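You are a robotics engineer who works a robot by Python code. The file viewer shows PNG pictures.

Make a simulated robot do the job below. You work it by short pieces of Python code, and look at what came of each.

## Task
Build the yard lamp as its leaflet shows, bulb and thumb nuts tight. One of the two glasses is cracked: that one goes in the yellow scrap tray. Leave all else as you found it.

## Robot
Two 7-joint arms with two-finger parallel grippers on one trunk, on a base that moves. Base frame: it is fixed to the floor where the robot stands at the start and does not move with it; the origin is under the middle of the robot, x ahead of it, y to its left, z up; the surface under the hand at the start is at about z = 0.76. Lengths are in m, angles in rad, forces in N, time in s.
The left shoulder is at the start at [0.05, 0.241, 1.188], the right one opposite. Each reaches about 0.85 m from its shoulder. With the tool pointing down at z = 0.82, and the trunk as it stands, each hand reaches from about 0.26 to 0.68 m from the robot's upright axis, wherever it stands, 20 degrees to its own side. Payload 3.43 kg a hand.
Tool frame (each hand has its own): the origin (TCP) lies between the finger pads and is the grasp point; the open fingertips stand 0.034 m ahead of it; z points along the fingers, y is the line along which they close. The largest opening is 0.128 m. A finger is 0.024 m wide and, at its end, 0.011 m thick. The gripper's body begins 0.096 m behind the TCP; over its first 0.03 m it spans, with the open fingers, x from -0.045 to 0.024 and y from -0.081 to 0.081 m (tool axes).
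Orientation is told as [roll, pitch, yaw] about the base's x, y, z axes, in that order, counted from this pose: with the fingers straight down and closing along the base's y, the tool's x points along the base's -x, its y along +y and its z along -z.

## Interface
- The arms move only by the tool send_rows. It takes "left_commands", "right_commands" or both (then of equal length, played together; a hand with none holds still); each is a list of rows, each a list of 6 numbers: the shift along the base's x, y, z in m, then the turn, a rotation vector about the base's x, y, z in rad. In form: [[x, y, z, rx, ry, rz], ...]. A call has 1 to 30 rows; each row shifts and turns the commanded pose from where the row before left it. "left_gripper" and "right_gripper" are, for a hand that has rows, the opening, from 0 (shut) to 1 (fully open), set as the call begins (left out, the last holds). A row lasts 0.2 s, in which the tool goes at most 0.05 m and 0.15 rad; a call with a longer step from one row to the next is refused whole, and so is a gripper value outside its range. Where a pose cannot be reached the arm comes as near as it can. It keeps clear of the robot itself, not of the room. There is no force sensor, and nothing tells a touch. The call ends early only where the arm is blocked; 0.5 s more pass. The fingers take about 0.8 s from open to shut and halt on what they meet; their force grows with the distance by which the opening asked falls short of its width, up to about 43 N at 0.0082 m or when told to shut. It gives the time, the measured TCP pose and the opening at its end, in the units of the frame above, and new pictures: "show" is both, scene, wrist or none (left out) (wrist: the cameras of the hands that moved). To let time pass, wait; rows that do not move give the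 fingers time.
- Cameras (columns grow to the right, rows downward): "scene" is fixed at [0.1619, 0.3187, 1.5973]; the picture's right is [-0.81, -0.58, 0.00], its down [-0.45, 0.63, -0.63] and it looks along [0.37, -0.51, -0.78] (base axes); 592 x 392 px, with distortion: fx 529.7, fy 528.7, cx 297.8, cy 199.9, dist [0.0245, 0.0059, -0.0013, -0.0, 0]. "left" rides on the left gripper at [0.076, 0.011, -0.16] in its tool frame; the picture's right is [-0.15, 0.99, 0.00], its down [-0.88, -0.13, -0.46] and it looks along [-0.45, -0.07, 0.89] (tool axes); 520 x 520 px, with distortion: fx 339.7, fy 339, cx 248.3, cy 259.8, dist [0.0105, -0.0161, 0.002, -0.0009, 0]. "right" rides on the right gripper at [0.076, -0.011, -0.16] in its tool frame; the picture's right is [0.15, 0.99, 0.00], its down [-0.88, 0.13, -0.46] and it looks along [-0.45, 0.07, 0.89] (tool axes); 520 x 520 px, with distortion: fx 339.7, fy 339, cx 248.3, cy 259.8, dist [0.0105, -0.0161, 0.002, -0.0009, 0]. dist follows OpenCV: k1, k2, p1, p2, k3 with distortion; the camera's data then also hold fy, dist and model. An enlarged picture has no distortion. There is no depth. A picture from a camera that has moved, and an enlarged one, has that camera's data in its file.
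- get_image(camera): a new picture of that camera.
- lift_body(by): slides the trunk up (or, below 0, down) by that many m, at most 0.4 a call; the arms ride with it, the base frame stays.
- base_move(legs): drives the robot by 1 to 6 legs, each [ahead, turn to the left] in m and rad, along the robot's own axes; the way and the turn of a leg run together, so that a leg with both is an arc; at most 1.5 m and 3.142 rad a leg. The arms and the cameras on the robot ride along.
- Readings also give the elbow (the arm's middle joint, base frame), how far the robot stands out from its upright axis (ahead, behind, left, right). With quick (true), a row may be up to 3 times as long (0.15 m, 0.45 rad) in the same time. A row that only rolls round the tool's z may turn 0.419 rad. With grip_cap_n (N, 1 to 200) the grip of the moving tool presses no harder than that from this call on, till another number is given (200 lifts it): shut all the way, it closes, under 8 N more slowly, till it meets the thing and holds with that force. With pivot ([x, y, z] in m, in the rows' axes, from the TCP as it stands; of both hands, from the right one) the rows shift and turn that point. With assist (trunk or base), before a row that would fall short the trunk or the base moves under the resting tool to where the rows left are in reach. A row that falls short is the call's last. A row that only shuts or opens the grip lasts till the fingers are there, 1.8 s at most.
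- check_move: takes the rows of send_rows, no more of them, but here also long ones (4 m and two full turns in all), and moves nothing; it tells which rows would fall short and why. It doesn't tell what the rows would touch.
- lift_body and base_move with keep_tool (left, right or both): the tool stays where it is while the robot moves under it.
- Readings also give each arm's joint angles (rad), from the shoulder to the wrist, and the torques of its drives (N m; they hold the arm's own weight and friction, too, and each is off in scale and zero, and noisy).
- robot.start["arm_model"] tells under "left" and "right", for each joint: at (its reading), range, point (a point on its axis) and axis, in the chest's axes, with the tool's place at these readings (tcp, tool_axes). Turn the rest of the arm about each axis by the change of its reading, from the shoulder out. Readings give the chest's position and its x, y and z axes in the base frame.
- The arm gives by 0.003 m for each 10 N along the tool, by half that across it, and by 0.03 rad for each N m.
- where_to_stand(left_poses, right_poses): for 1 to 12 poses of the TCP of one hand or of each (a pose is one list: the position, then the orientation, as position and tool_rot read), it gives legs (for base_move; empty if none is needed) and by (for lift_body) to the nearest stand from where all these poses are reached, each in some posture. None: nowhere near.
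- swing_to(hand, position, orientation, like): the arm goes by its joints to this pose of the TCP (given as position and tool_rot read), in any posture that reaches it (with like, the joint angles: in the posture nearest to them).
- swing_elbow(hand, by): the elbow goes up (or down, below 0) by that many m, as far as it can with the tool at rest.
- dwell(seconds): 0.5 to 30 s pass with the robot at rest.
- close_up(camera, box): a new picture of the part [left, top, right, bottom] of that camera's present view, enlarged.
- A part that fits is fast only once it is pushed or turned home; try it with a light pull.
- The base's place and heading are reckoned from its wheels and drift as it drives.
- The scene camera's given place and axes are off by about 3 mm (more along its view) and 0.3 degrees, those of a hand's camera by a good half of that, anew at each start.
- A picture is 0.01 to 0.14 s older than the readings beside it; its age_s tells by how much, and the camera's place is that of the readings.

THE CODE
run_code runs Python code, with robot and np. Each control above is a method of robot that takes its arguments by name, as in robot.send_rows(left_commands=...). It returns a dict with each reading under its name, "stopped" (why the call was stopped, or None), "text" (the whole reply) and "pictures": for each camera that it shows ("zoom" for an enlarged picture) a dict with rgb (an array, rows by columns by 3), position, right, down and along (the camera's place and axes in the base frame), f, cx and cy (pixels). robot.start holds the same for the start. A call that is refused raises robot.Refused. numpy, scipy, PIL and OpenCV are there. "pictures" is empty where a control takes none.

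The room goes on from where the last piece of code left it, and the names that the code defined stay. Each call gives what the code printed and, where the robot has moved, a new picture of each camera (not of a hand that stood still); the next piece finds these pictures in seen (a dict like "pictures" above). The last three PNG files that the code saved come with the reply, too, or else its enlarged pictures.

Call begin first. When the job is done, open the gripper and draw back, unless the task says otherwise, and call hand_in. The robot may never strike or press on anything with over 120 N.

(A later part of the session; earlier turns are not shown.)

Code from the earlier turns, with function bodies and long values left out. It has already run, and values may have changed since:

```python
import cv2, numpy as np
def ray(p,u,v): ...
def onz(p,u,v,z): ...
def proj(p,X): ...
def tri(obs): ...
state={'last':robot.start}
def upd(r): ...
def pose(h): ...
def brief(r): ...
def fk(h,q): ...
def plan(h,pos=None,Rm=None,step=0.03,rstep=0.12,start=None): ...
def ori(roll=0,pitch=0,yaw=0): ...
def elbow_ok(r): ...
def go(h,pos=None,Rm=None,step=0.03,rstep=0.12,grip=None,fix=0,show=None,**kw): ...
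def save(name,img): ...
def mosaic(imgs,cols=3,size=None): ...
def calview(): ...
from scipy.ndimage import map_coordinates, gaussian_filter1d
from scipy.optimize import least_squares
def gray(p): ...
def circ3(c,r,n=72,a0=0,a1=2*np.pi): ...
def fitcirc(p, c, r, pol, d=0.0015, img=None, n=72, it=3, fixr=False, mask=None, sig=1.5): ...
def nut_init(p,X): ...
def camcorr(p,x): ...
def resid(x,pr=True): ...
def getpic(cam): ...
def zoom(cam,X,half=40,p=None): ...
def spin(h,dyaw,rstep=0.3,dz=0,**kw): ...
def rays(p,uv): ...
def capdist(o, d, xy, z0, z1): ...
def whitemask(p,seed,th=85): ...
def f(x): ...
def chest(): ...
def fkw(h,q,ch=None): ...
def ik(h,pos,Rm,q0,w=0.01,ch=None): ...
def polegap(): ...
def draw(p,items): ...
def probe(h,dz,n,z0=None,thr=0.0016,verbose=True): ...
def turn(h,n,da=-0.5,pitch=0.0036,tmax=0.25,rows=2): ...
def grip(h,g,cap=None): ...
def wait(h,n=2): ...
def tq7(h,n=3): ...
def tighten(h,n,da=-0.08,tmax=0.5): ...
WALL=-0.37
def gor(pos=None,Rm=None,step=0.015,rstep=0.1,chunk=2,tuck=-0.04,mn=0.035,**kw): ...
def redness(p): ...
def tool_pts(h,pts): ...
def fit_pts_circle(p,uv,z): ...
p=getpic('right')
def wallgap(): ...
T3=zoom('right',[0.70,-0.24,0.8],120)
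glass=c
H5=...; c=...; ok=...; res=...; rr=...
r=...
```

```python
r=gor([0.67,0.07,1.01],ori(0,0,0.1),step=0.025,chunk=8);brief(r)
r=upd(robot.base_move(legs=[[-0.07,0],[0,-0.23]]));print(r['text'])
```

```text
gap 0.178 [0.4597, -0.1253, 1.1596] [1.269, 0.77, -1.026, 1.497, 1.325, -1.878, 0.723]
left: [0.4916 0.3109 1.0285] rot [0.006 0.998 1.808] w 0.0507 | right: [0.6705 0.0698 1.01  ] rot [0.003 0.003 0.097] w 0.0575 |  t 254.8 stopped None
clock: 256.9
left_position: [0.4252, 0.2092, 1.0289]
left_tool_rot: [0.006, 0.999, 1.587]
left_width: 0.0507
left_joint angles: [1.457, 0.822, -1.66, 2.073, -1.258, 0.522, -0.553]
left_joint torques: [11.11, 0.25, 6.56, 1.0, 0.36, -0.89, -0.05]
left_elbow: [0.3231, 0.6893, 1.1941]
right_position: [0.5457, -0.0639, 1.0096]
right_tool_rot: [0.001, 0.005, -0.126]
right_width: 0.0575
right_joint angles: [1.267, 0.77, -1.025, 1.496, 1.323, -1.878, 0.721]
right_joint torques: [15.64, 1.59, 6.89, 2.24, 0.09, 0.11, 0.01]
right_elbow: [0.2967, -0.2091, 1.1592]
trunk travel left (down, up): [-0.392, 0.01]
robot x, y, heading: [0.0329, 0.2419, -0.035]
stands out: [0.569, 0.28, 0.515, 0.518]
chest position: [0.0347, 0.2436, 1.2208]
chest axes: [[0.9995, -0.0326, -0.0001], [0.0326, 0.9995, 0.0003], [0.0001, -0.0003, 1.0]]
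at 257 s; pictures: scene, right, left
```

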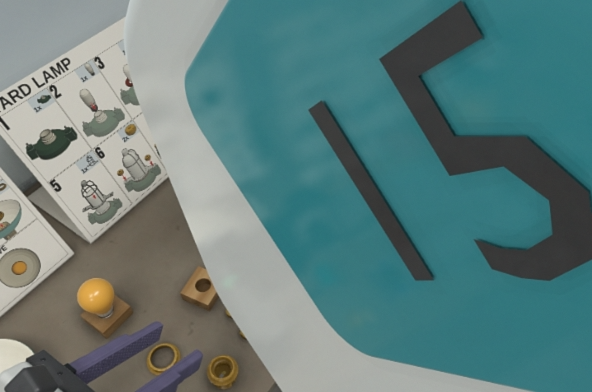

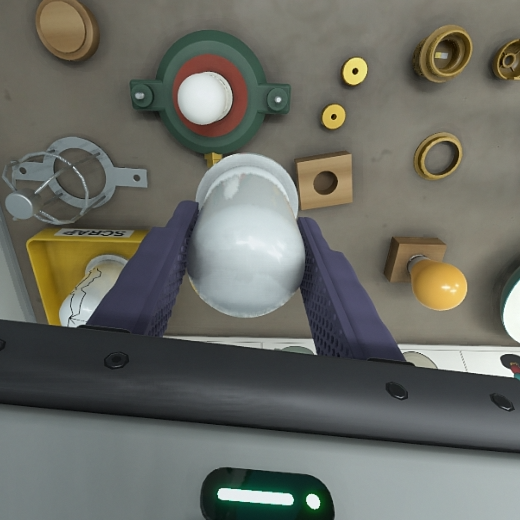

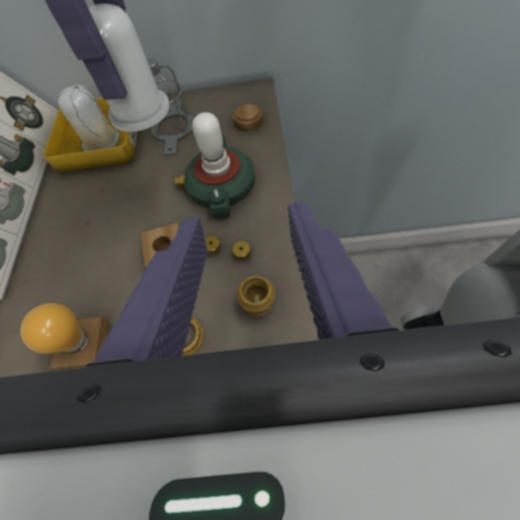

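```python
p=getpic('right')
s1=onz(p,278,100,0.814);s2=onz(p,138,96,0.814);print(s1,s2,(s1+s2)/2,np.linalg.norm(s1-s2))
print('nuts',onz(p,333,116,0.7763),onz(p,355,71,0.7763),'table edge',onz(p,0,235,0.76),onz(p,30,325,0.76))
lamp=(s1+s2)/2
Zs=zoom('right',lamp,90,p)
c,rr,res=fitcirc(Zs,[lamp[0],lamp[1],0.798],0.037,-1,0.003,img=redness(Zs),it=4);print('gasket',c,rr,res)
t,Rm=pose('right')
Zg=zoom('right',t-[0,0,0.03],100,p)
cg,rg,res=fitcirc(Zg,t-[0,0,0.0685],0.036,-1,0.002,it=4,mask=lambda a:np.cos(a)<0.1);print('flange',Rm.T@(cg-t),rg,res)
save('a.png',np.hstack([draw(Zs,[(circ3(c,rr),(0,255,0))]),draw(Zg,[(circ3(cg,rg),(255,0,0))])]))
r=go('left',[0.46,0.09,0.90],ori(0,1.1,1.57),step=0.02);brief(r);print(polegap())
```

```text
[ 0.4794 -0.0341  0.814 ] [ 0.4791 -0.1662  0.814 ] [ 0.4793 -0.1001  0.814 ] 0.1320616274383322
nuts [0.4945 0.0287 0.7763] [0.4517 0.0453 0.7763] table edge [ 0.6487 -0.381   0.76  ] [ 0.7944 -0.3804  0.76  ]
gasket [ 0.4791 -0.1     0.798 ] 0.03692285023160002 4.069261663423515e-05
flange [0.0014 0.0017 0.0685] 0.0360058009128518 4.001000743905983e-05
left: [0.4581 0.0914 0.9017] rot [0.005 1.1   1.569] w 0.0507 | right: [ 0.5457 -0.0637  1.0097] rot [ 0.001  0.005 -0.126] w 0.0575 |  t 259.1 stopped None
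0.11974885100915109
at 259 s; pictures: scene, left, a.png
```

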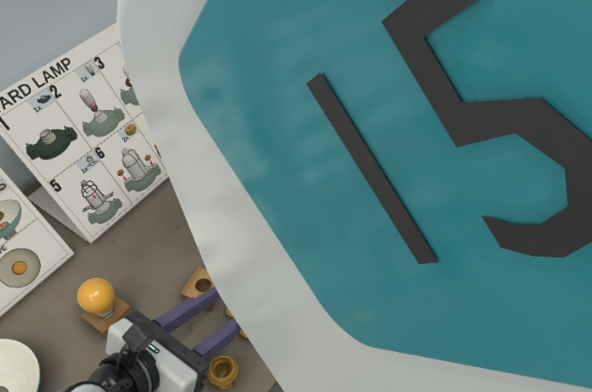

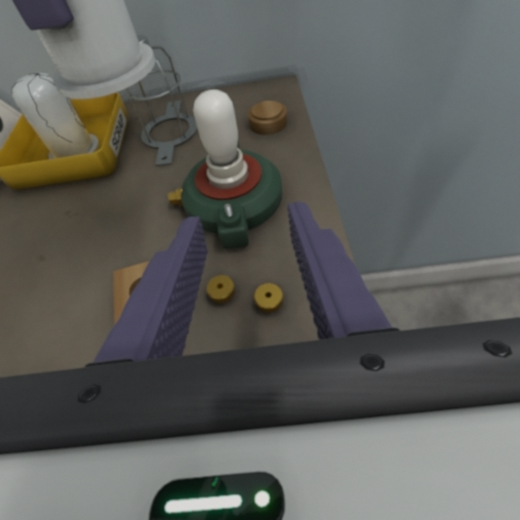

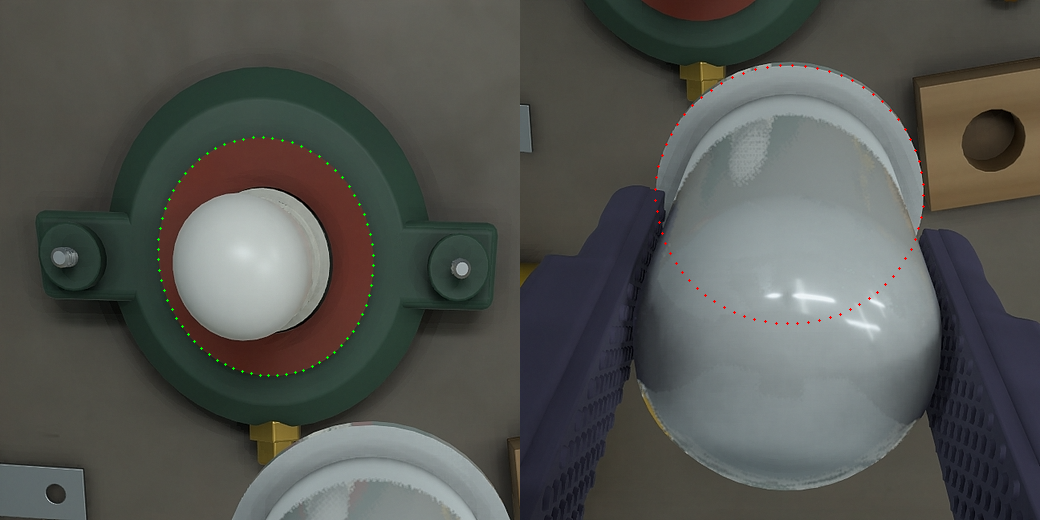

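```python
lamp=np.array([0.4793,-0.1001,0.798])
tg=np.array([0.4805,-0.1016])
r=gor([*tg,0.985],ori(0,0,0),step=0.02,chunk=4);brief(r)
r=gor([*tg,0.972],ori(0,0,0),step=0.01,chunk=4);brief(r)
ZL0=zoom('left',[lamp[0],lamp[1],0.87],85)
save('a.png',ZL0['rgb'])
```

```text
gap 0.042 [0.2264, -0.2605, 1.1664] [1.159, 1.037, -1.054, 1.77, 1.401, -1.763, 0.628]
left: [0.4582 0.0918 0.9019] rot [0.002 1.1   1.57 ] w 0.0507 | right: [ 0.48   -0.1041  0.9862] rot [0.004 0.003 0.   ] w 0.0575 |  t 260.3 stopped None
gap 0.045 [0.2321, -0.2584, 1.1611] [1.134, 1.03, -1.066, 1.775, 1.374, -1.737, 0.639]
left: [0.4582 0.0917 0.902 ] rot [0.002 1.1   1.57 ] w 0.0507 | right: [ 0.4803 -0.1004  0.9712] rot [-0.006 -0.002  0.   ] w 0.0575 |  t 261.2 stopped None
at 261 s; pictures: scene, right, a.png
```

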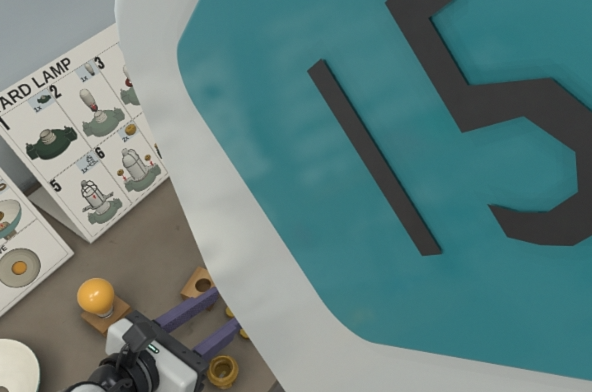

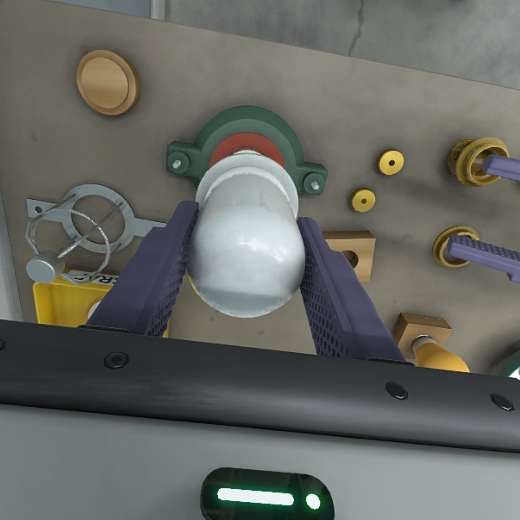

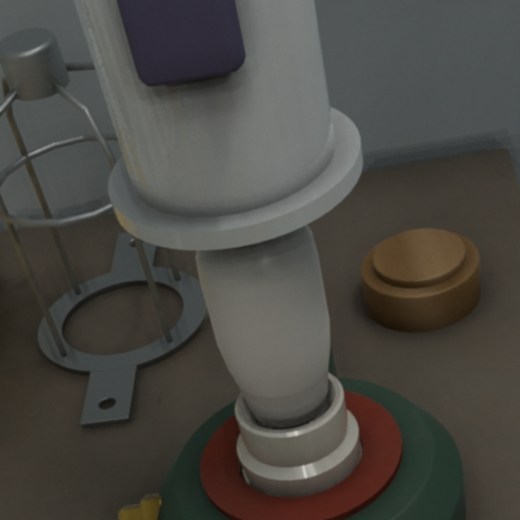

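```python
r=upd(robot.send_rows(right_commands=[[0,-0.0005,-0.008,0,0,0]]+[[0,0,-0.008,0,0,0]]*9+[[0]*6]));brief(r);print(wallgap())
def glassrel():
    t,Rm=pose('right');p=getpic('right');Zg=zoom('right',[lamp[0]-0.01,lamp[1],0.80],105,p)
    cg,rg,res=fitcirc(Zg,t+[-0.0014,0.0017,-0.0685],0.036,-1,0.002,it=4,fixr=True,mask=lambda a:np.cos(a)<0.0)
    return Zg,cg,res
Zg,cg,res=glassrel();print(cg,res)
ZL=zoom('left',lamp+[0,0,0.005],70)
save('a.png',np.hstack([draw(Zg,[(circ3(cg,0.036),(0,0,255)),(circ3(lamp,0.037),(0,255,0))]),ZL['rgb']]))
```

```text
left: [0.4582 0.0916 0.9019] rot [0.002 1.1   1.57 ] w 0.0507 | right: [ 0.4817 -0.0998  0.8903] rot [ 0.002 -0.007  0.001] w 0.0575 |  t 263.5 stopped None
0.04470000000000002
[ 0.481  -0.0992  0.8218] 3.7073637758951866e-05
at 264 s; pictures: scene, right, a.png
```

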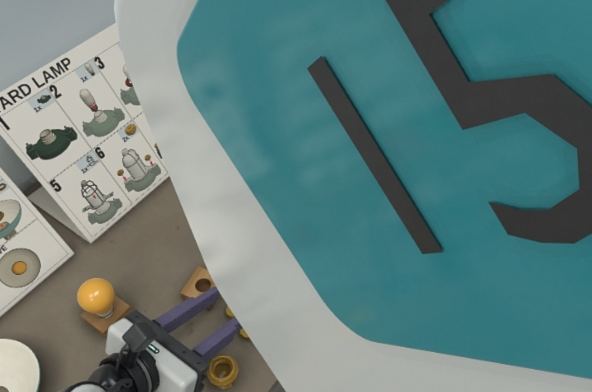

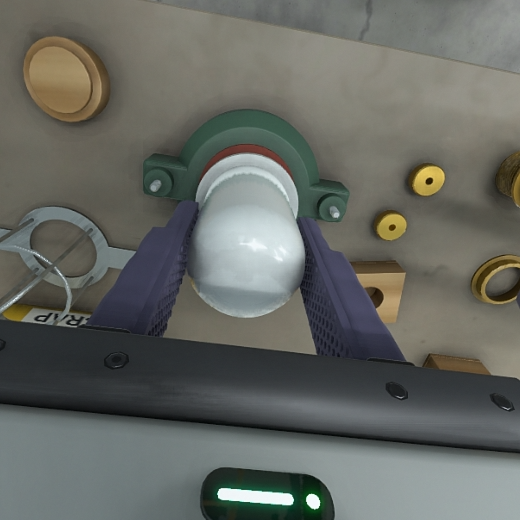

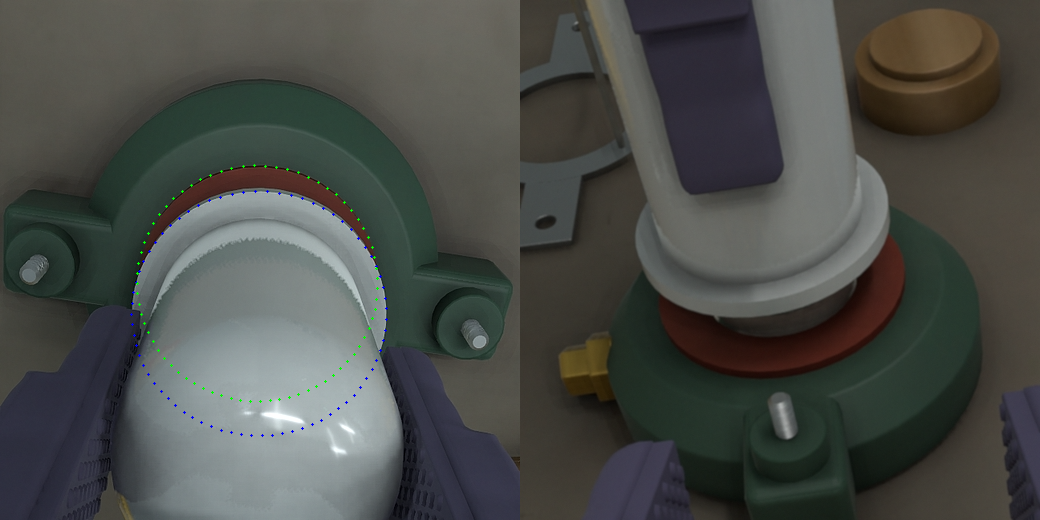

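```python
def studs(p,guess):
    out=[]
    for g in guess:
        best=None
        for dx in(-0.0012,0,0.0012):
            for dy in(-0.0012,0,0.0012):
                c,rr,res=fitcirc(p,np.array(g)+[dx,dy,0],0.0019,-1,0.0009,it=3,fixr=True,n=36,sig=3)
                sc=np.mean(map_coordinates(gray(p),proj(p,circ3(c,0.0012,12))[:,::-1].T,order=1))
                if best is None or sc>best[0]:best=(sc,c,res)
        out.append(best[1])
    return np.array(out)
print(onz(Zg,30,274,0.814),onz(Zg,479,341,0.814))
r=upd(robot.send_rows(right_commands=[[-0.0015,-0.0009,-0.005,0,0,0],[0,0,-0.005,0,0,0],[0,0,-0.003,0,0,0],[0]*6]));brief(r)
Zg,cg,res=glassrel();print(cg,res)
ZL=zoom('left',lamp+[0,0,0.005],70)
save('a.png',np.hstack([draw(Zg,[(circ3(cg,0.036),(0,0,255)),(circ3(lamp,0.037),(0,255,0))]),ZL['rgb']]))
```

```text
[ 0.4795 -0.1656  0.814 ] [ 0.4796 -0.0333  0.814 ]
left: [0.4582 0.0916 0.902 ] rot [0.002 1.1   1.57 ] w 0.0507 | right: [ 0.4786 -0.1011  0.8772] rot [ 0.    -0.007  0.001] w 0.0575 |  t 264.4 stopped None
[ 0.4786 -0.0987  0.8087] 4.0762022743407594e-05
at 264 s; pictures: scene, right, a.png
```

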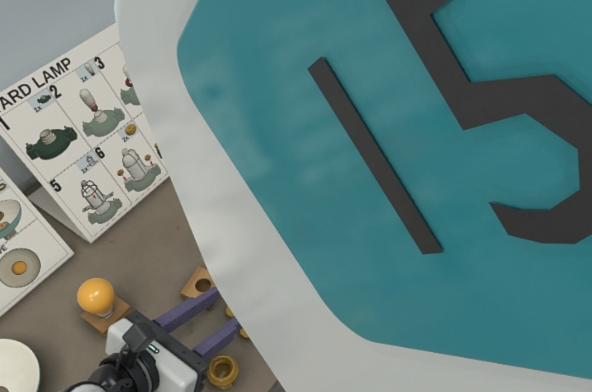

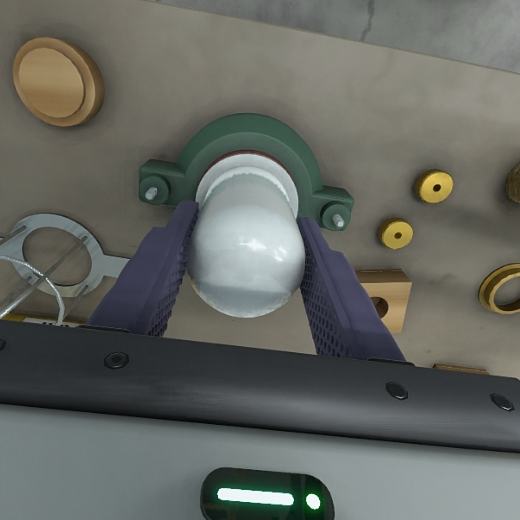

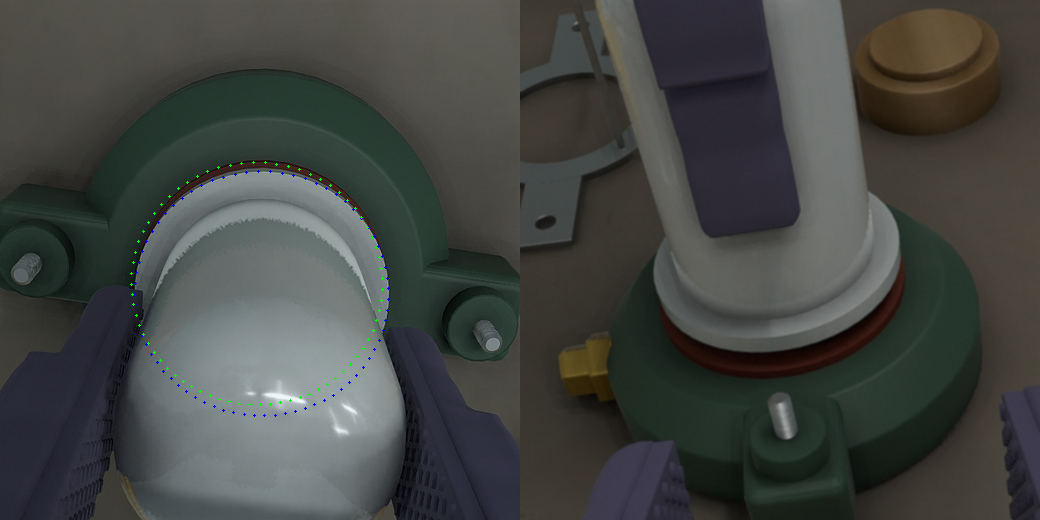

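```python
m=(onz(Zg,21,274,0.814)+onz(Zg,491,344,0.814))/2;print(m,cg-m)
r=upd(robot.send_rows(right_commands=[[0.0003,0,-0.002,0,0,0],[0]*6]));brief(r)
zc=probe('right',-0.0015,5,z0=0.8752,thr=0.0018)
Zg,cg,res=glassrel();print(cg,res)
Zs=zoom('right',lamp,120)
ZL=zoom('left',lamp+[0,0,0.005],70)
save('a.png',np.hstack([Zs['rgb'],ZL['rgb']]))
```

```text
[ 0.4792 -0.0988  0.814 ] [-0.0006  0.0001 -0.0053]
left: [0.4582 0.0917 0.9019] rot [0.002 1.1   1.57 ] w 0.0507 | right: [ 0.4802 -0.1005  0.8757] rot [ 0.002 -0.007  0.001] w 0.0575 |  t 264.9 stopped None
0.8737 [ 0.4813 -0.1004  0.8733] err -0.4 [0.002, -0.007, 0.001] 0.0575 [12.41, 4.19, 6.65, 2.7] 
0.8722 [ 0.4784 -0.1008  0.8718] err -0.4 [0.002, -0.007, 0.001] 0.0575 [12.13, 4.1, 6.86, 2.5] 
0.8707 [ 0.4789 -0.1012  0.8714] err 0.7 [0.002, -0.007, 0.001] 0.0575 [12.22, 4.07, 6.7, 2.36] 
0.8692 [ 0.479  -0.101   0.8713] err 2.1 [0.0, -0.007, 0.001] 0.0575 [11.68, 4.03, 5.47, 2.1] 
[ 0.4805 -0.0994  0.8028] 4.017303871772793e-05
at 267 s; pictures: scene, right, a.png
```

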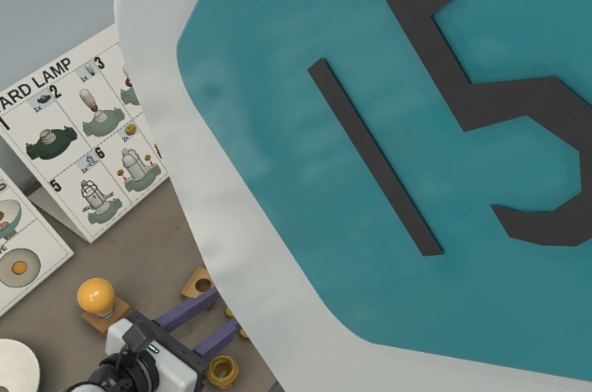

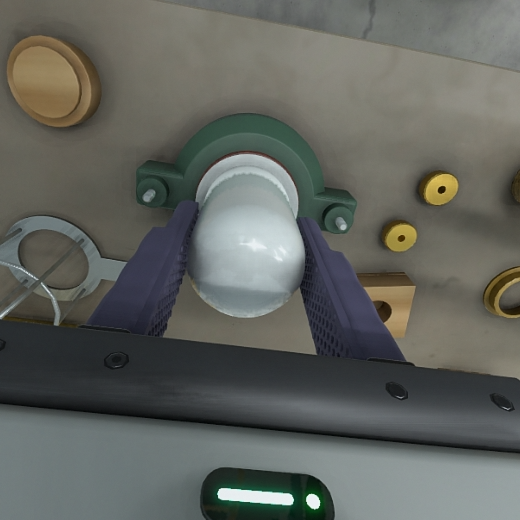

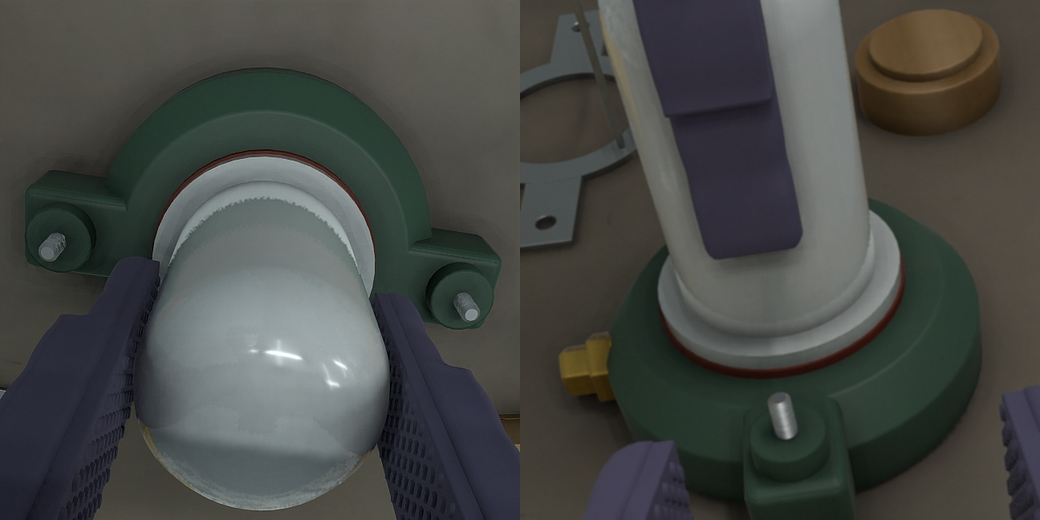

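```python
r=upd(robot.send_rows(right_commands=[[0,0,0.0018,0,0,0]]))
r=grip('right',0.68);brief(r)
r=upd(robot.send_rows(right_commands=[[0,0,0.012,0,0,0]]*10));brief(r);print(wallgap())
ZL=zoom('left',lamp+[0,0,0.04],95)
r=gor([0.53,-0.21,0.99],ori(0,0,0),step=0.02,chunk=2);brief(r)
cage=np.array([0.565,-0.26,0.763])
K0=getpic('right');K1=zoom('right',cage+[0,0,0.04],110,K0)
KL=zoom('left',cage+[0,0,0.06],75)
save('a.png',np.hstack([K1['rgb'],KL['rgb']]));save('b.png',ZL['rgb'])
```

```text
left: [0.4581 0.0917 0.9021] rot [0.001 1.099 1.572] w 0.0507 | right: [ 0.478  -0.0998  0.8718] rot [ 0.    -0.007  0.001] w 0.0876 |  t 268.2 stopped None
left: [0.458  0.0917 0.9022] rot [0.    1.099 1.568] w 0.0507 | right: [ 0.4797 -0.1014  0.9912] rot [ 0.    -0.007  0.001] w 0.0876 |  t 270.8 stopped None
0.0393
gap 0.043 [0.2401, -0.2601, 1.1766] [1.241, 1.025, -1.063, 1.358, 1.353, -1.754, 0.232]
left: [0.4581 0.0917 0.9021] rot [0.001 1.099 1.569] w 0.0507 | right: [ 0.5299 -0.2108  0.9914] rot [-0.004  0.004  0.003] w 0.0876 |  t 273.4 stopped None
at 273 s; pictures: scene, right, a.png, b.png
```

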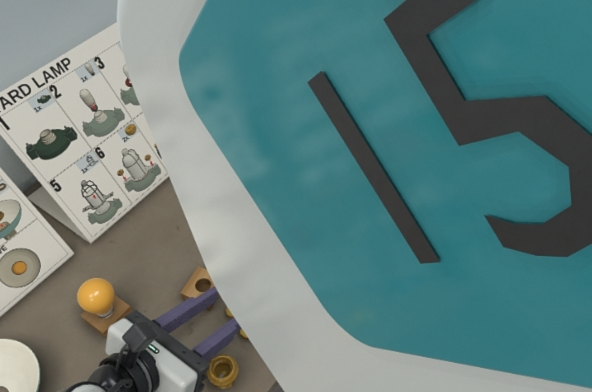

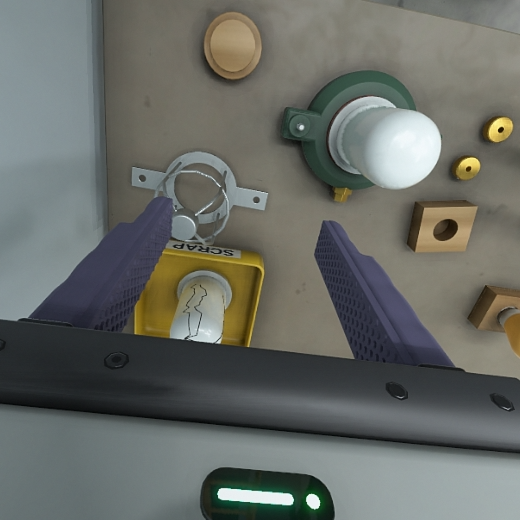

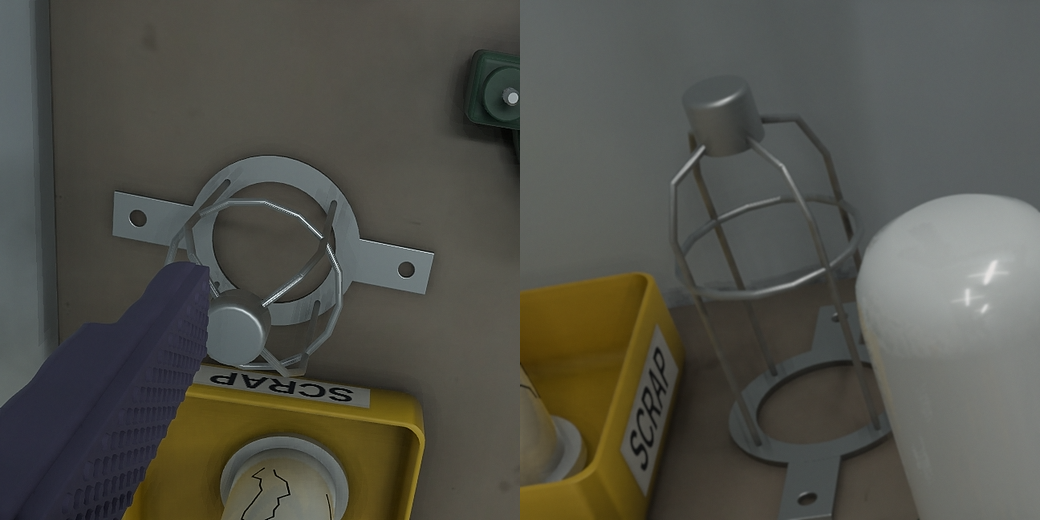

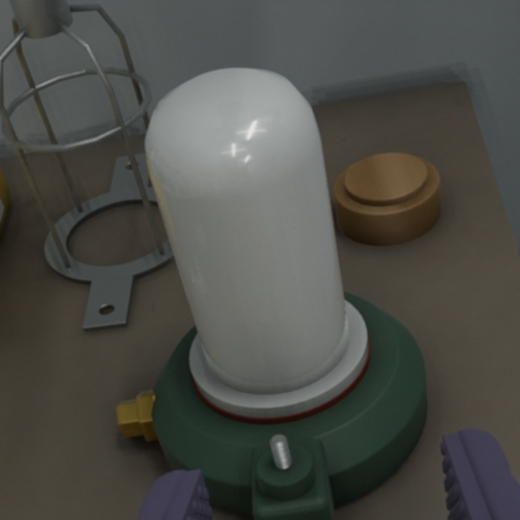

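```python
for zz in (0.763,):
    h1,r1,e1=fitcirc(K1,onz(K1,406,270,zz),0.004,1,0.0012,n=36);h2,r2,e2=fitcirc(K1,onz(K1,138,218,zz),0.004,1,0.0012,n=36)
    print(h1,r1,e1,h2,r2,e2,np.linalg.norm(h1-h2),'mid',(h1+h2)/2,'ang',np.arctan2(-(h1-h2)[0],(h1-h2)[1]))
    cage=(h1+h2)/2
    print('inner',fitcirc(K1,cage,0.030,1,0.0015),'outer',fitcirc(K1,cage,0.042,-1,0.002))
print('knob top',tri([(K1,235,335),(KL,716-520,91)]))
print('knob bottom front',[np.round(proj(KL,[cage[0],cage[1]+0.012,zz])[0]) for zz in (0.87,0.88,0.89,0.90)])
o,d=rays(KL,[[684-520,100],[751-520,90]]);print(capdist(o,d,cage[:2],0.8,0.95))
```

```text
[ 0.5701 -0.1928  0.763 ] 0.004142477458205244 6.052277508638605e-05 [ 0.5649 -0.3259  0.763 ] 0.004128537793619079 5.789706458147331e-05 0.13320241291204787 mid [ 0.5675 -0.2593  0.763 ] ang -0.038736842220826316
inner (array([ 0.5677, -0.2594,  0.763 ]), np.float64(0.030426724481516485), np.float64(5.978929597772256e-05)) outer (array([ 0.5676, -0.2593,  0.763 ]), np.float64(0.04230777790007099), np.float64(6.260074990019696e-05))
knob top (array([ 0.5669, -0.2573,  0.8848]), [0.00018620249696982296, 0.0001862024969698243])
knob bottom front [array([207., 150.]), array([196., 119.]), array([184.,  86.]), array([172.,  53.])]
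(array([0.0112, 0.0118]), array([0.8835, 0.8816]))
at 273 s; pictures: none, as the robot has not moved
```

```python
r=gor([0.567,-0.259,0.945],ori(0,0,-0.038),step=0.015,chunk=2,right_gripper=0.35);brief(r)
K0=getpic('right');K2=zoom('right',cage+[0,0,0.06],105,K0);KL=zoom('left',cage+[0,0,0.125],45)
h1,r1,e1=fitcirc(K2,h1+[0,0,0.003],0.004,1,0.002,n=36);h2,r2,e2=fitcirc(K2,h2+[0,0,0.003],0.004,1,0.002,n=36)
print(h1,r1,e1,h2,r2,e2,np.linalg.norm(h1-h2),'mid',(h1+h2)/2,'ang',np.arctan2(-(h1-h2)[0],(h1-h2)[1]))
cage=(h1+h2)/2
w=state['last']['right_width']/2
tips=tool_pts('right',[[x,s*w,0.034] for s in(-1,1) for x in np.linspace(-0.012,0.012,9)])
save('a.png',np.hstack([draw(K2,[(circ3([cage[0],cage[1],0.886],0.0112),(255,0,0))]),draw(KL,[(circ3([cage[0],cage[1],0.886],0.0112),(255,0,0)),(circ3([cage[0],cage[1],0.874],0.0112),(0,255,255)),(tips,(0,255,0))])]))
```

```text
gap 0.064 [0.2658, -0.2392, 1.1634] [1.229, 0.908, -1.08, 1.002, 1.279, -1.632, 0.044]
left: [0.4581 0.0917 0.9021] rot [0.001 1.099 1.569] w 0.0507 | right: [ 0.5666 -0.2572  0.9441] rot [ 0.001 -0.002 -0.044] w 0.0443 |  t 276.6 stopped None
[ 0.5695 -0.1935  0.766 ] 0.004161403750101936 4.4725153830518435e-05 [ 0.5645 -0.3255  0.766 ] 0.00412031066536589 5.9546965639938835e-05 0.1321317657567959 mid [ 0.567  -0.2595  0.766 ] ang -0.037677214972695355
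at 277 s; pictures: scene, right, a.png
```

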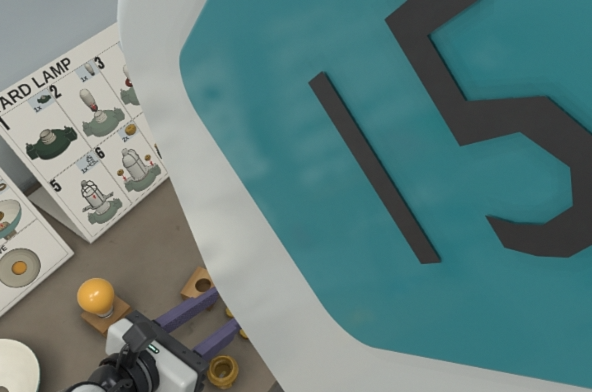

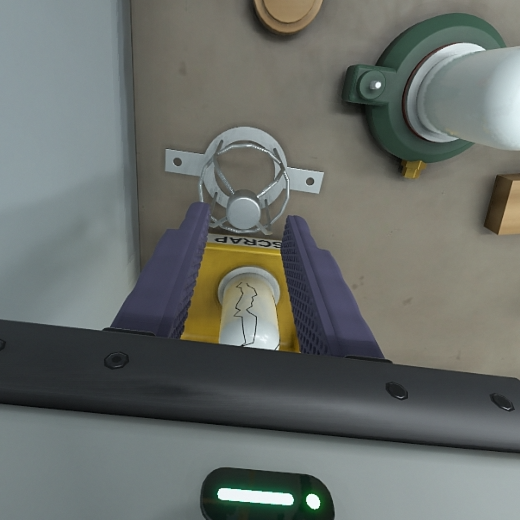

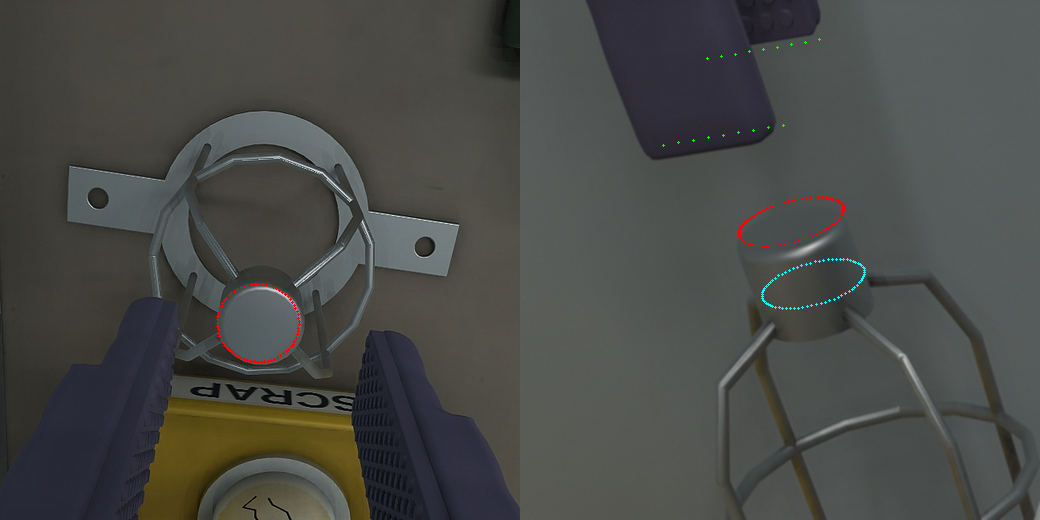

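```python
r=gor([0.567,-0.260,0.9078],ori(0,0,-0.038),step=0.01,chunk=6);r=wait('right',1);brief(r)
KL1=zoom('left',cage+[0,0,0.115],45);K3=zoom('right',cage+[0,0,0.11],50)
r=grip('right',0,25);brief(r)
KL2=zoom('left',cage+[0,0,0.115],45);K4=zoom('right',cage+[0,0,0.11],50)
save('a.png',mosaic([K3['rgb'],KL1['rgb'],K4['rgb'],KL2['rgb']],2))
```

```text
gap 0.069 [0.2666, -0.2342, 1.1517] [1.169, 0.881, -1.082, 0.949, 1.269, -1.559, 0.01]
left: [0.4582 0.0917 0.9021] rot [0.    1.099 1.569] w 0.0507 | right: [ 0.5671 -0.2602  0.9071] rot [ 0.002 -0.005 -0.035] w 0.0443 |  t 278.1 stopped None
left: [0.4581 0.0917 0.902 ] rot [0.    1.099 1.569] w 0.0507 | right: [ 0.567  -0.2604  0.9071] rot [ 0.    -0.005 -0.035] w 0.0229 |  t 279.7 stopped None
at 280 s; pictures: scene, right, a.png
```

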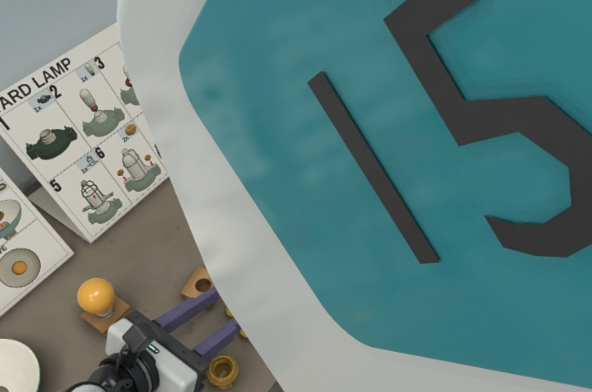

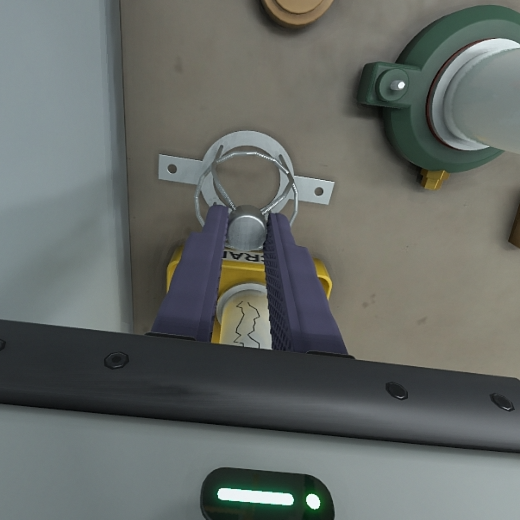

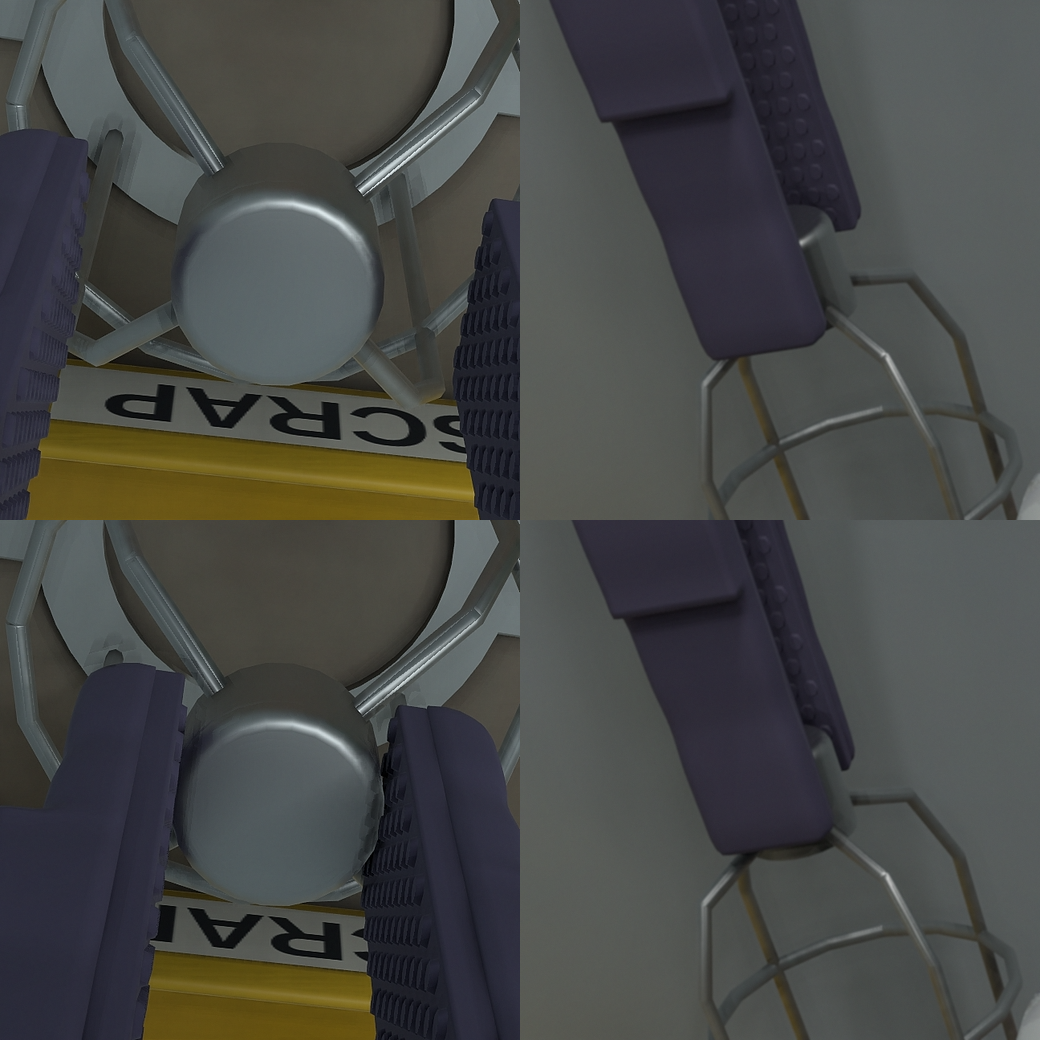

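```python
def holes(z0=0.141,guess=None,half=105):
    t,Rm=pose('right');p=getpic('right');K=zoom('right',t+Rm[:,2]*z0,half,p);out=[]
    for k,sg in enumerate((1,-1)):
        g=t+Rm@(np.array([0,sg*0.066,z0]) if guess is None else guess[k])
        c,rr,res=fitcirc(K,g,0.0041,1,0.002,n=36,it=4);out.append((c,rr,res,Rm.T@(c-t)))
    return K,out
K5,hh=holes();print(hh)
r=upd(robot.send_rows(right_commands=[[0,0,0.006,0,0,0]]*2+[[0,0,0.012,0,0,0]]*4));brief(r)
K6,hh=holes();print(hh)
rows=plan('right',[0.56,-0.24,1.08],ori(0,0,-0.035),step=0.02)+plan('right',[0.48,-0.10,1.08],ori(0,0,0),step=0.02,start=(np.array([0.56,-0.24,1.08]),ori(0,0,-0.035)))
print(robot.check_move(right_commands=rows)['text'])
save('a.png',np.hstack([K5['rgb'],K6['rgb']]))
```

```text
[(array([ 0.5686, -0.1925,  0.7661]), np.float64(0.004144078702167151), np.float64(3.876923305567775e-05), array([0.0015, 0.0679, 0.141 ])), (array([ 0.5635, -0.3243,  0.7661]), np.float64(0.004086661804287977), np.float64(4.453586156991877e-05), array([ 0.002, -0.064,  0.141]))]
left: [0.4582 0.0916 0.902 ] rot [0.    1.099 1.569] w 0.0507 | right: [ 0.5663 -0.2605  0.9666] rot [ 0.002 -0.003 -0.035] w 0.0229 |  t 281.4 stopped None
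[(array([ 0.5692, -0.1913,  0.8257]), np.float64(0.004180671112780674), np.float64(6.023541139835468e-05), array([-0.   ,  0.069,  0.141])), (array([ 0.5642, -0.3238,  0.8255]), np.float64(0.0041488007375882), np.float64(3.0672891330853994e-05), array([ 0.0003, -0.0637,  0.141 ]))]
every row is in reach
at 281 s; pictures: scene, right, a.png
```

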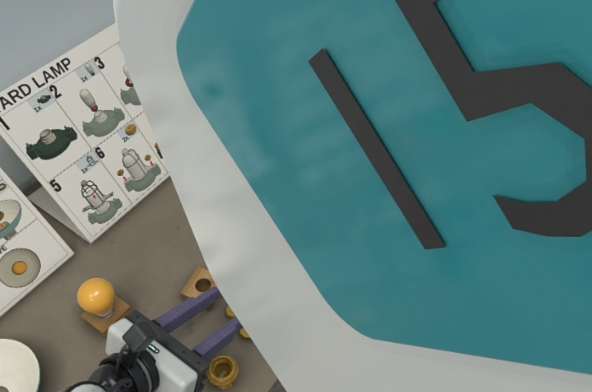

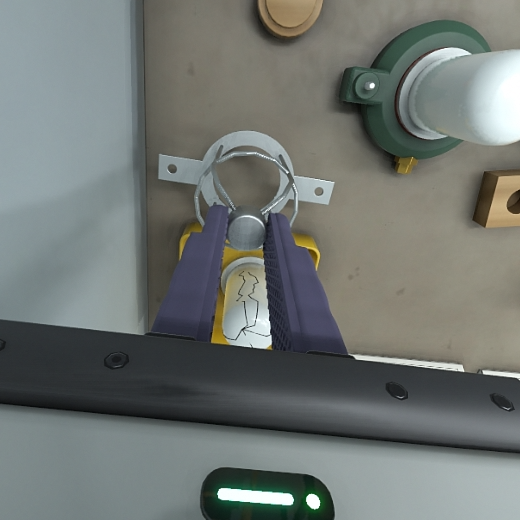

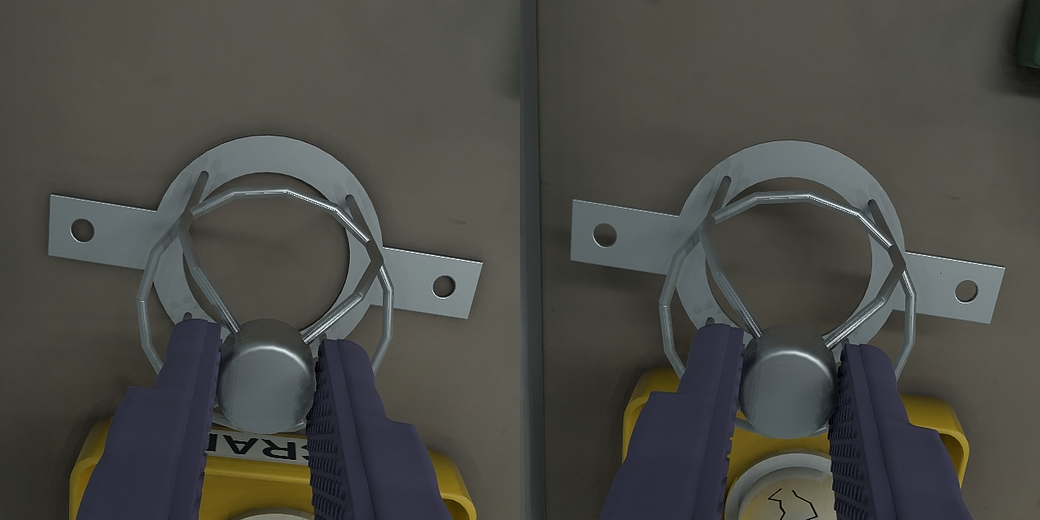

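```python
r=gor([0.56,-0.245,1.075],ori(0,0,-0.035),step=0.018,chunk=3,tuck=0.04);brief(r)
r=gor([0.4795,-0.1015,1.072],ori(0,0,0),step=0.018,chunk=2,tuck=0.04);brief(r)
K7,hh=holes(half=110);print(hh)
KL=zoom('left',[lamp[0],lamp[1],0.905],80)
save('a.png',np.hstack([K7['rgb'],KL['rgb']]))
```

```text
gap 0.066 [0.2765, -0.237, 1.2196] [1.501, 0.897, -1.094, 1.033, 1.302, -1.913, 0.08]
left: [0.4581 0.0916 0.9019] rot [0.    1.099 1.569] w 0.0507 | right: [ 0.5615 -0.2437  1.076 ] rot [-0.005  0.007 -0.034] w 0.0229 |  t 283.9 stopped None
gap 0.039 [0.2415, -0.2639, 1.2125] [1.419, 1.033, -1.127, 1.747, 1.548, -1.892, 0.661]
left: [0.4581 0.0924 0.9037] rot [0.    1.099 1.569] w 0.0507 | right: [ 0.4792 -0.1027  1.0705] rot [ 0.     0.    -0.002] w 0.0229 |  t 288.8 stopped None
[(array([ 0.4775, -0.0365,  0.9295]), np.float64(0.004197374201467275), np.float64(3.774625020293038e-05), array([0.0019, 0.0662, 0.141 ])), (array([ 0.4765, -0.1686,  0.9295]), np.float64(0.004171533476261834), np.float64(5.298031646009402e-05), array([ 0.0026, -0.0659,  0.141 ]))]
at 289 s; pictures: scene, right, a.png
```

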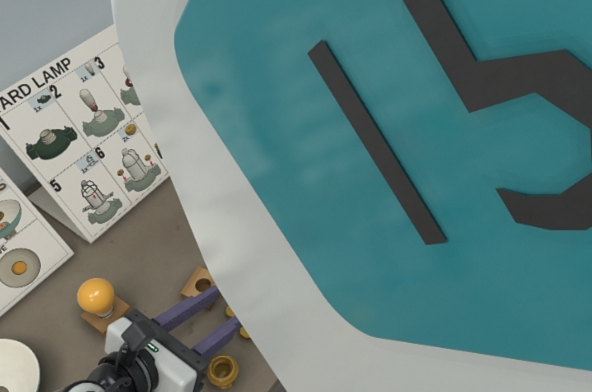

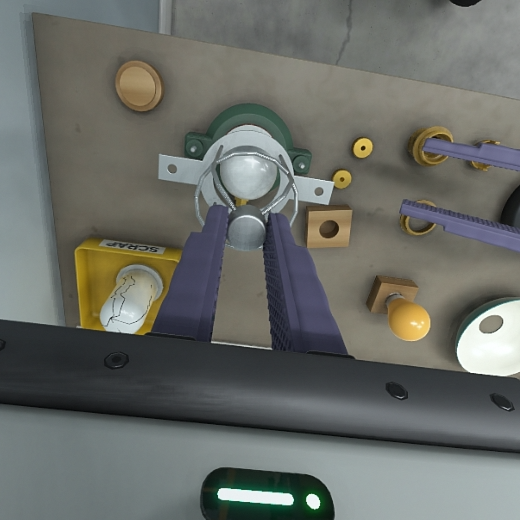

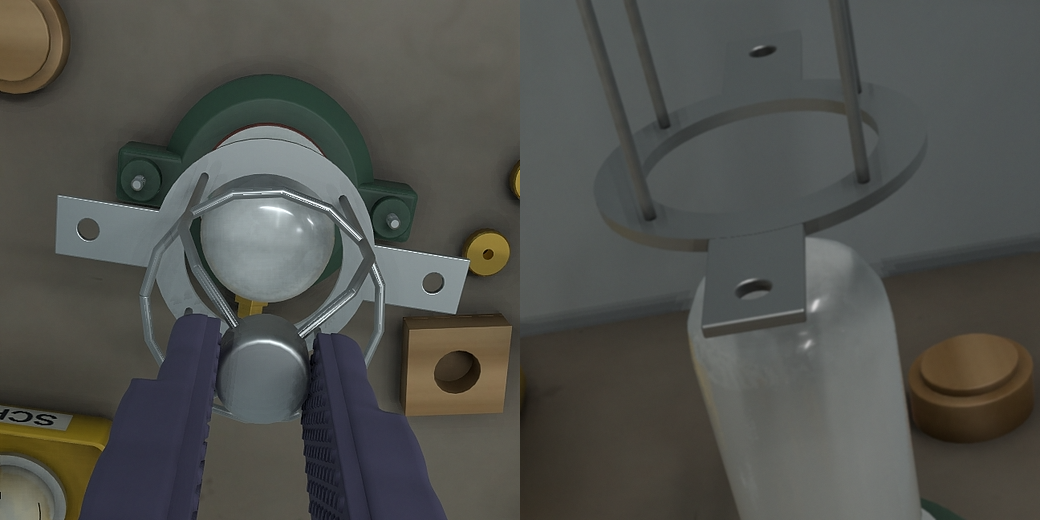

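```python
sA=onz(K7,394,224,0.814);sB=onz(K7,138,184,0.814);print(sA,sB,(sA+sB)/2,np.linalg.norm(sA-sB),np.arctan2(-(sA-sB)[0],(sA-sB)[1]))
mid=(hh[0][0]+hh[1][0])/2;print(mid,np.arctan2(-(hh[0][0]-hh[1][0])[0],(hh[0][0]-hh[1][0])[1]))
# dome of the glass
dm=np.array([[201,232],[206,262],[228,290],[266,303],[303,292],[327,266],[335,236]])
for zc in (0.876,0.88,0.884):
    f=lambda x:(capdist(*rays(K7,dm),x[:2],0.80,zc)[0]-x[2])*1000
    s=least_squares(f,[0.48,-0.10,0.029],x_scale=1e-3);print(zc,s.x,np.abs(f(s.x)).mean())
r=wait('right',1);brief(r)
p=getpic('right');print(p['position'],p['along'])
p=getpic('right');print(p['position'],p['along'],K7['position'],K7['along'])
```

```text
[ 0.4791 -0.0348  0.814 ] [ 0.4786 -0.1664  0.814 ] [ 0.4789 -0.1006  0.814 ] 0.13159821910072353 -0.0038657928861923615
[ 0.477  -0.1025  0.9295] -0.007348009870693584
0.876 [ 0.4806 -0.1003  0.0294] 0.12061183586786364
0.88 [ 0.4798 -0.1004  0.0291] 0.11925358545660554
0.884 [ 0.4789 -0.1005  0.0288] 0.11789533061318147
left: [0.458  0.0925 0.9037] rot [0.    1.099 1.569] w 0.0507 | right: [ 0.4782 -0.1025  1.072 ] rot [ 0.002  0.002 -0.002] w 0.0229 |  t 289.1 stopped None
[ 0.4035 -0.1109  1.2312] [ 0.4497  0.0666 -0.8907]
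[ 0.4035 -0.1109  1.2312] [ 0.4497  0.0666 -0.8907] [ 0.4029 -0.1117  1.2312] [ 0.4512  0.0663 -0.8899]
at 289 s; pictures: scene
```

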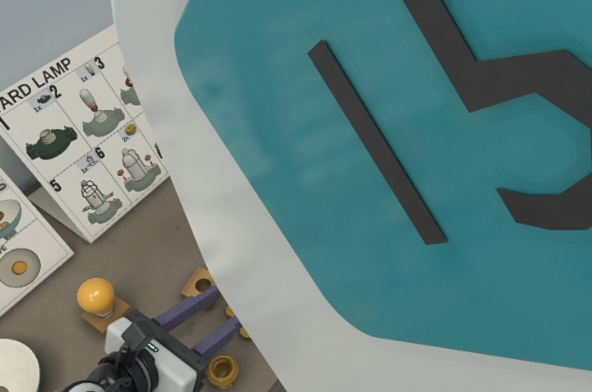

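```python
def cagerel(show=True):
    K,hh=holes(half=110)
    return K,hh,(hh[0][0]+hh[1][0])/2
r=upd(robot.send_rows(right_commands=[[0.0022,0.002,-0.004,0,0,0.003]]+[[0,0,-0.006,0,0,0]]*5+[[0]*6]));brief(r)
K,hh,mid=cagerel();print(mid,wallgap())
d=np.array([0.4793,-0.1003])-mid[:2];print('d',d)
if np.linalg.norm(d)<0.003:
    r=upd(robot.send_rows(right_commands=[[d[0]*0.5,d[1]*0.5,-0.005,0,0,0]]+[[0,0,-0.005,0,0,0]]*5+[[0]*6]));brief(r)
    K,hh,mid=cagerel();print(mid,wallgap())
KL=zoom('left',[lamp[0],lamp[1],0.85],90)
save('a.png',np.hstack([K['rgb'],KL['rgb']]))
```

```text
left: [0.4581 0.0925 0.9037] rot [0.    1.099 1.569] w 0.0507 | right: [ 0.4818 -0.1019  1.0397] rot [ 0.     0.    -0.002] w 0.0229 |  t 290.6 stopped None
[ 0.4814 -0.1009  0.8987] 0.04309999999999997
d [-0.0021  0.0006]
left: [0.4581 0.0925 0.9037] rot [0.    1.099 1.569] w 0.0507 | right: [ 0.4813 -0.1008  1.0075] rot [0.002 0.    0.   ] w 0.0229 |  t 292.3 stopped None
[ 0.4794 -0.0991  0.8665] 0.04039999999999999
at 292 s; pictures: scene, right, a.png
```

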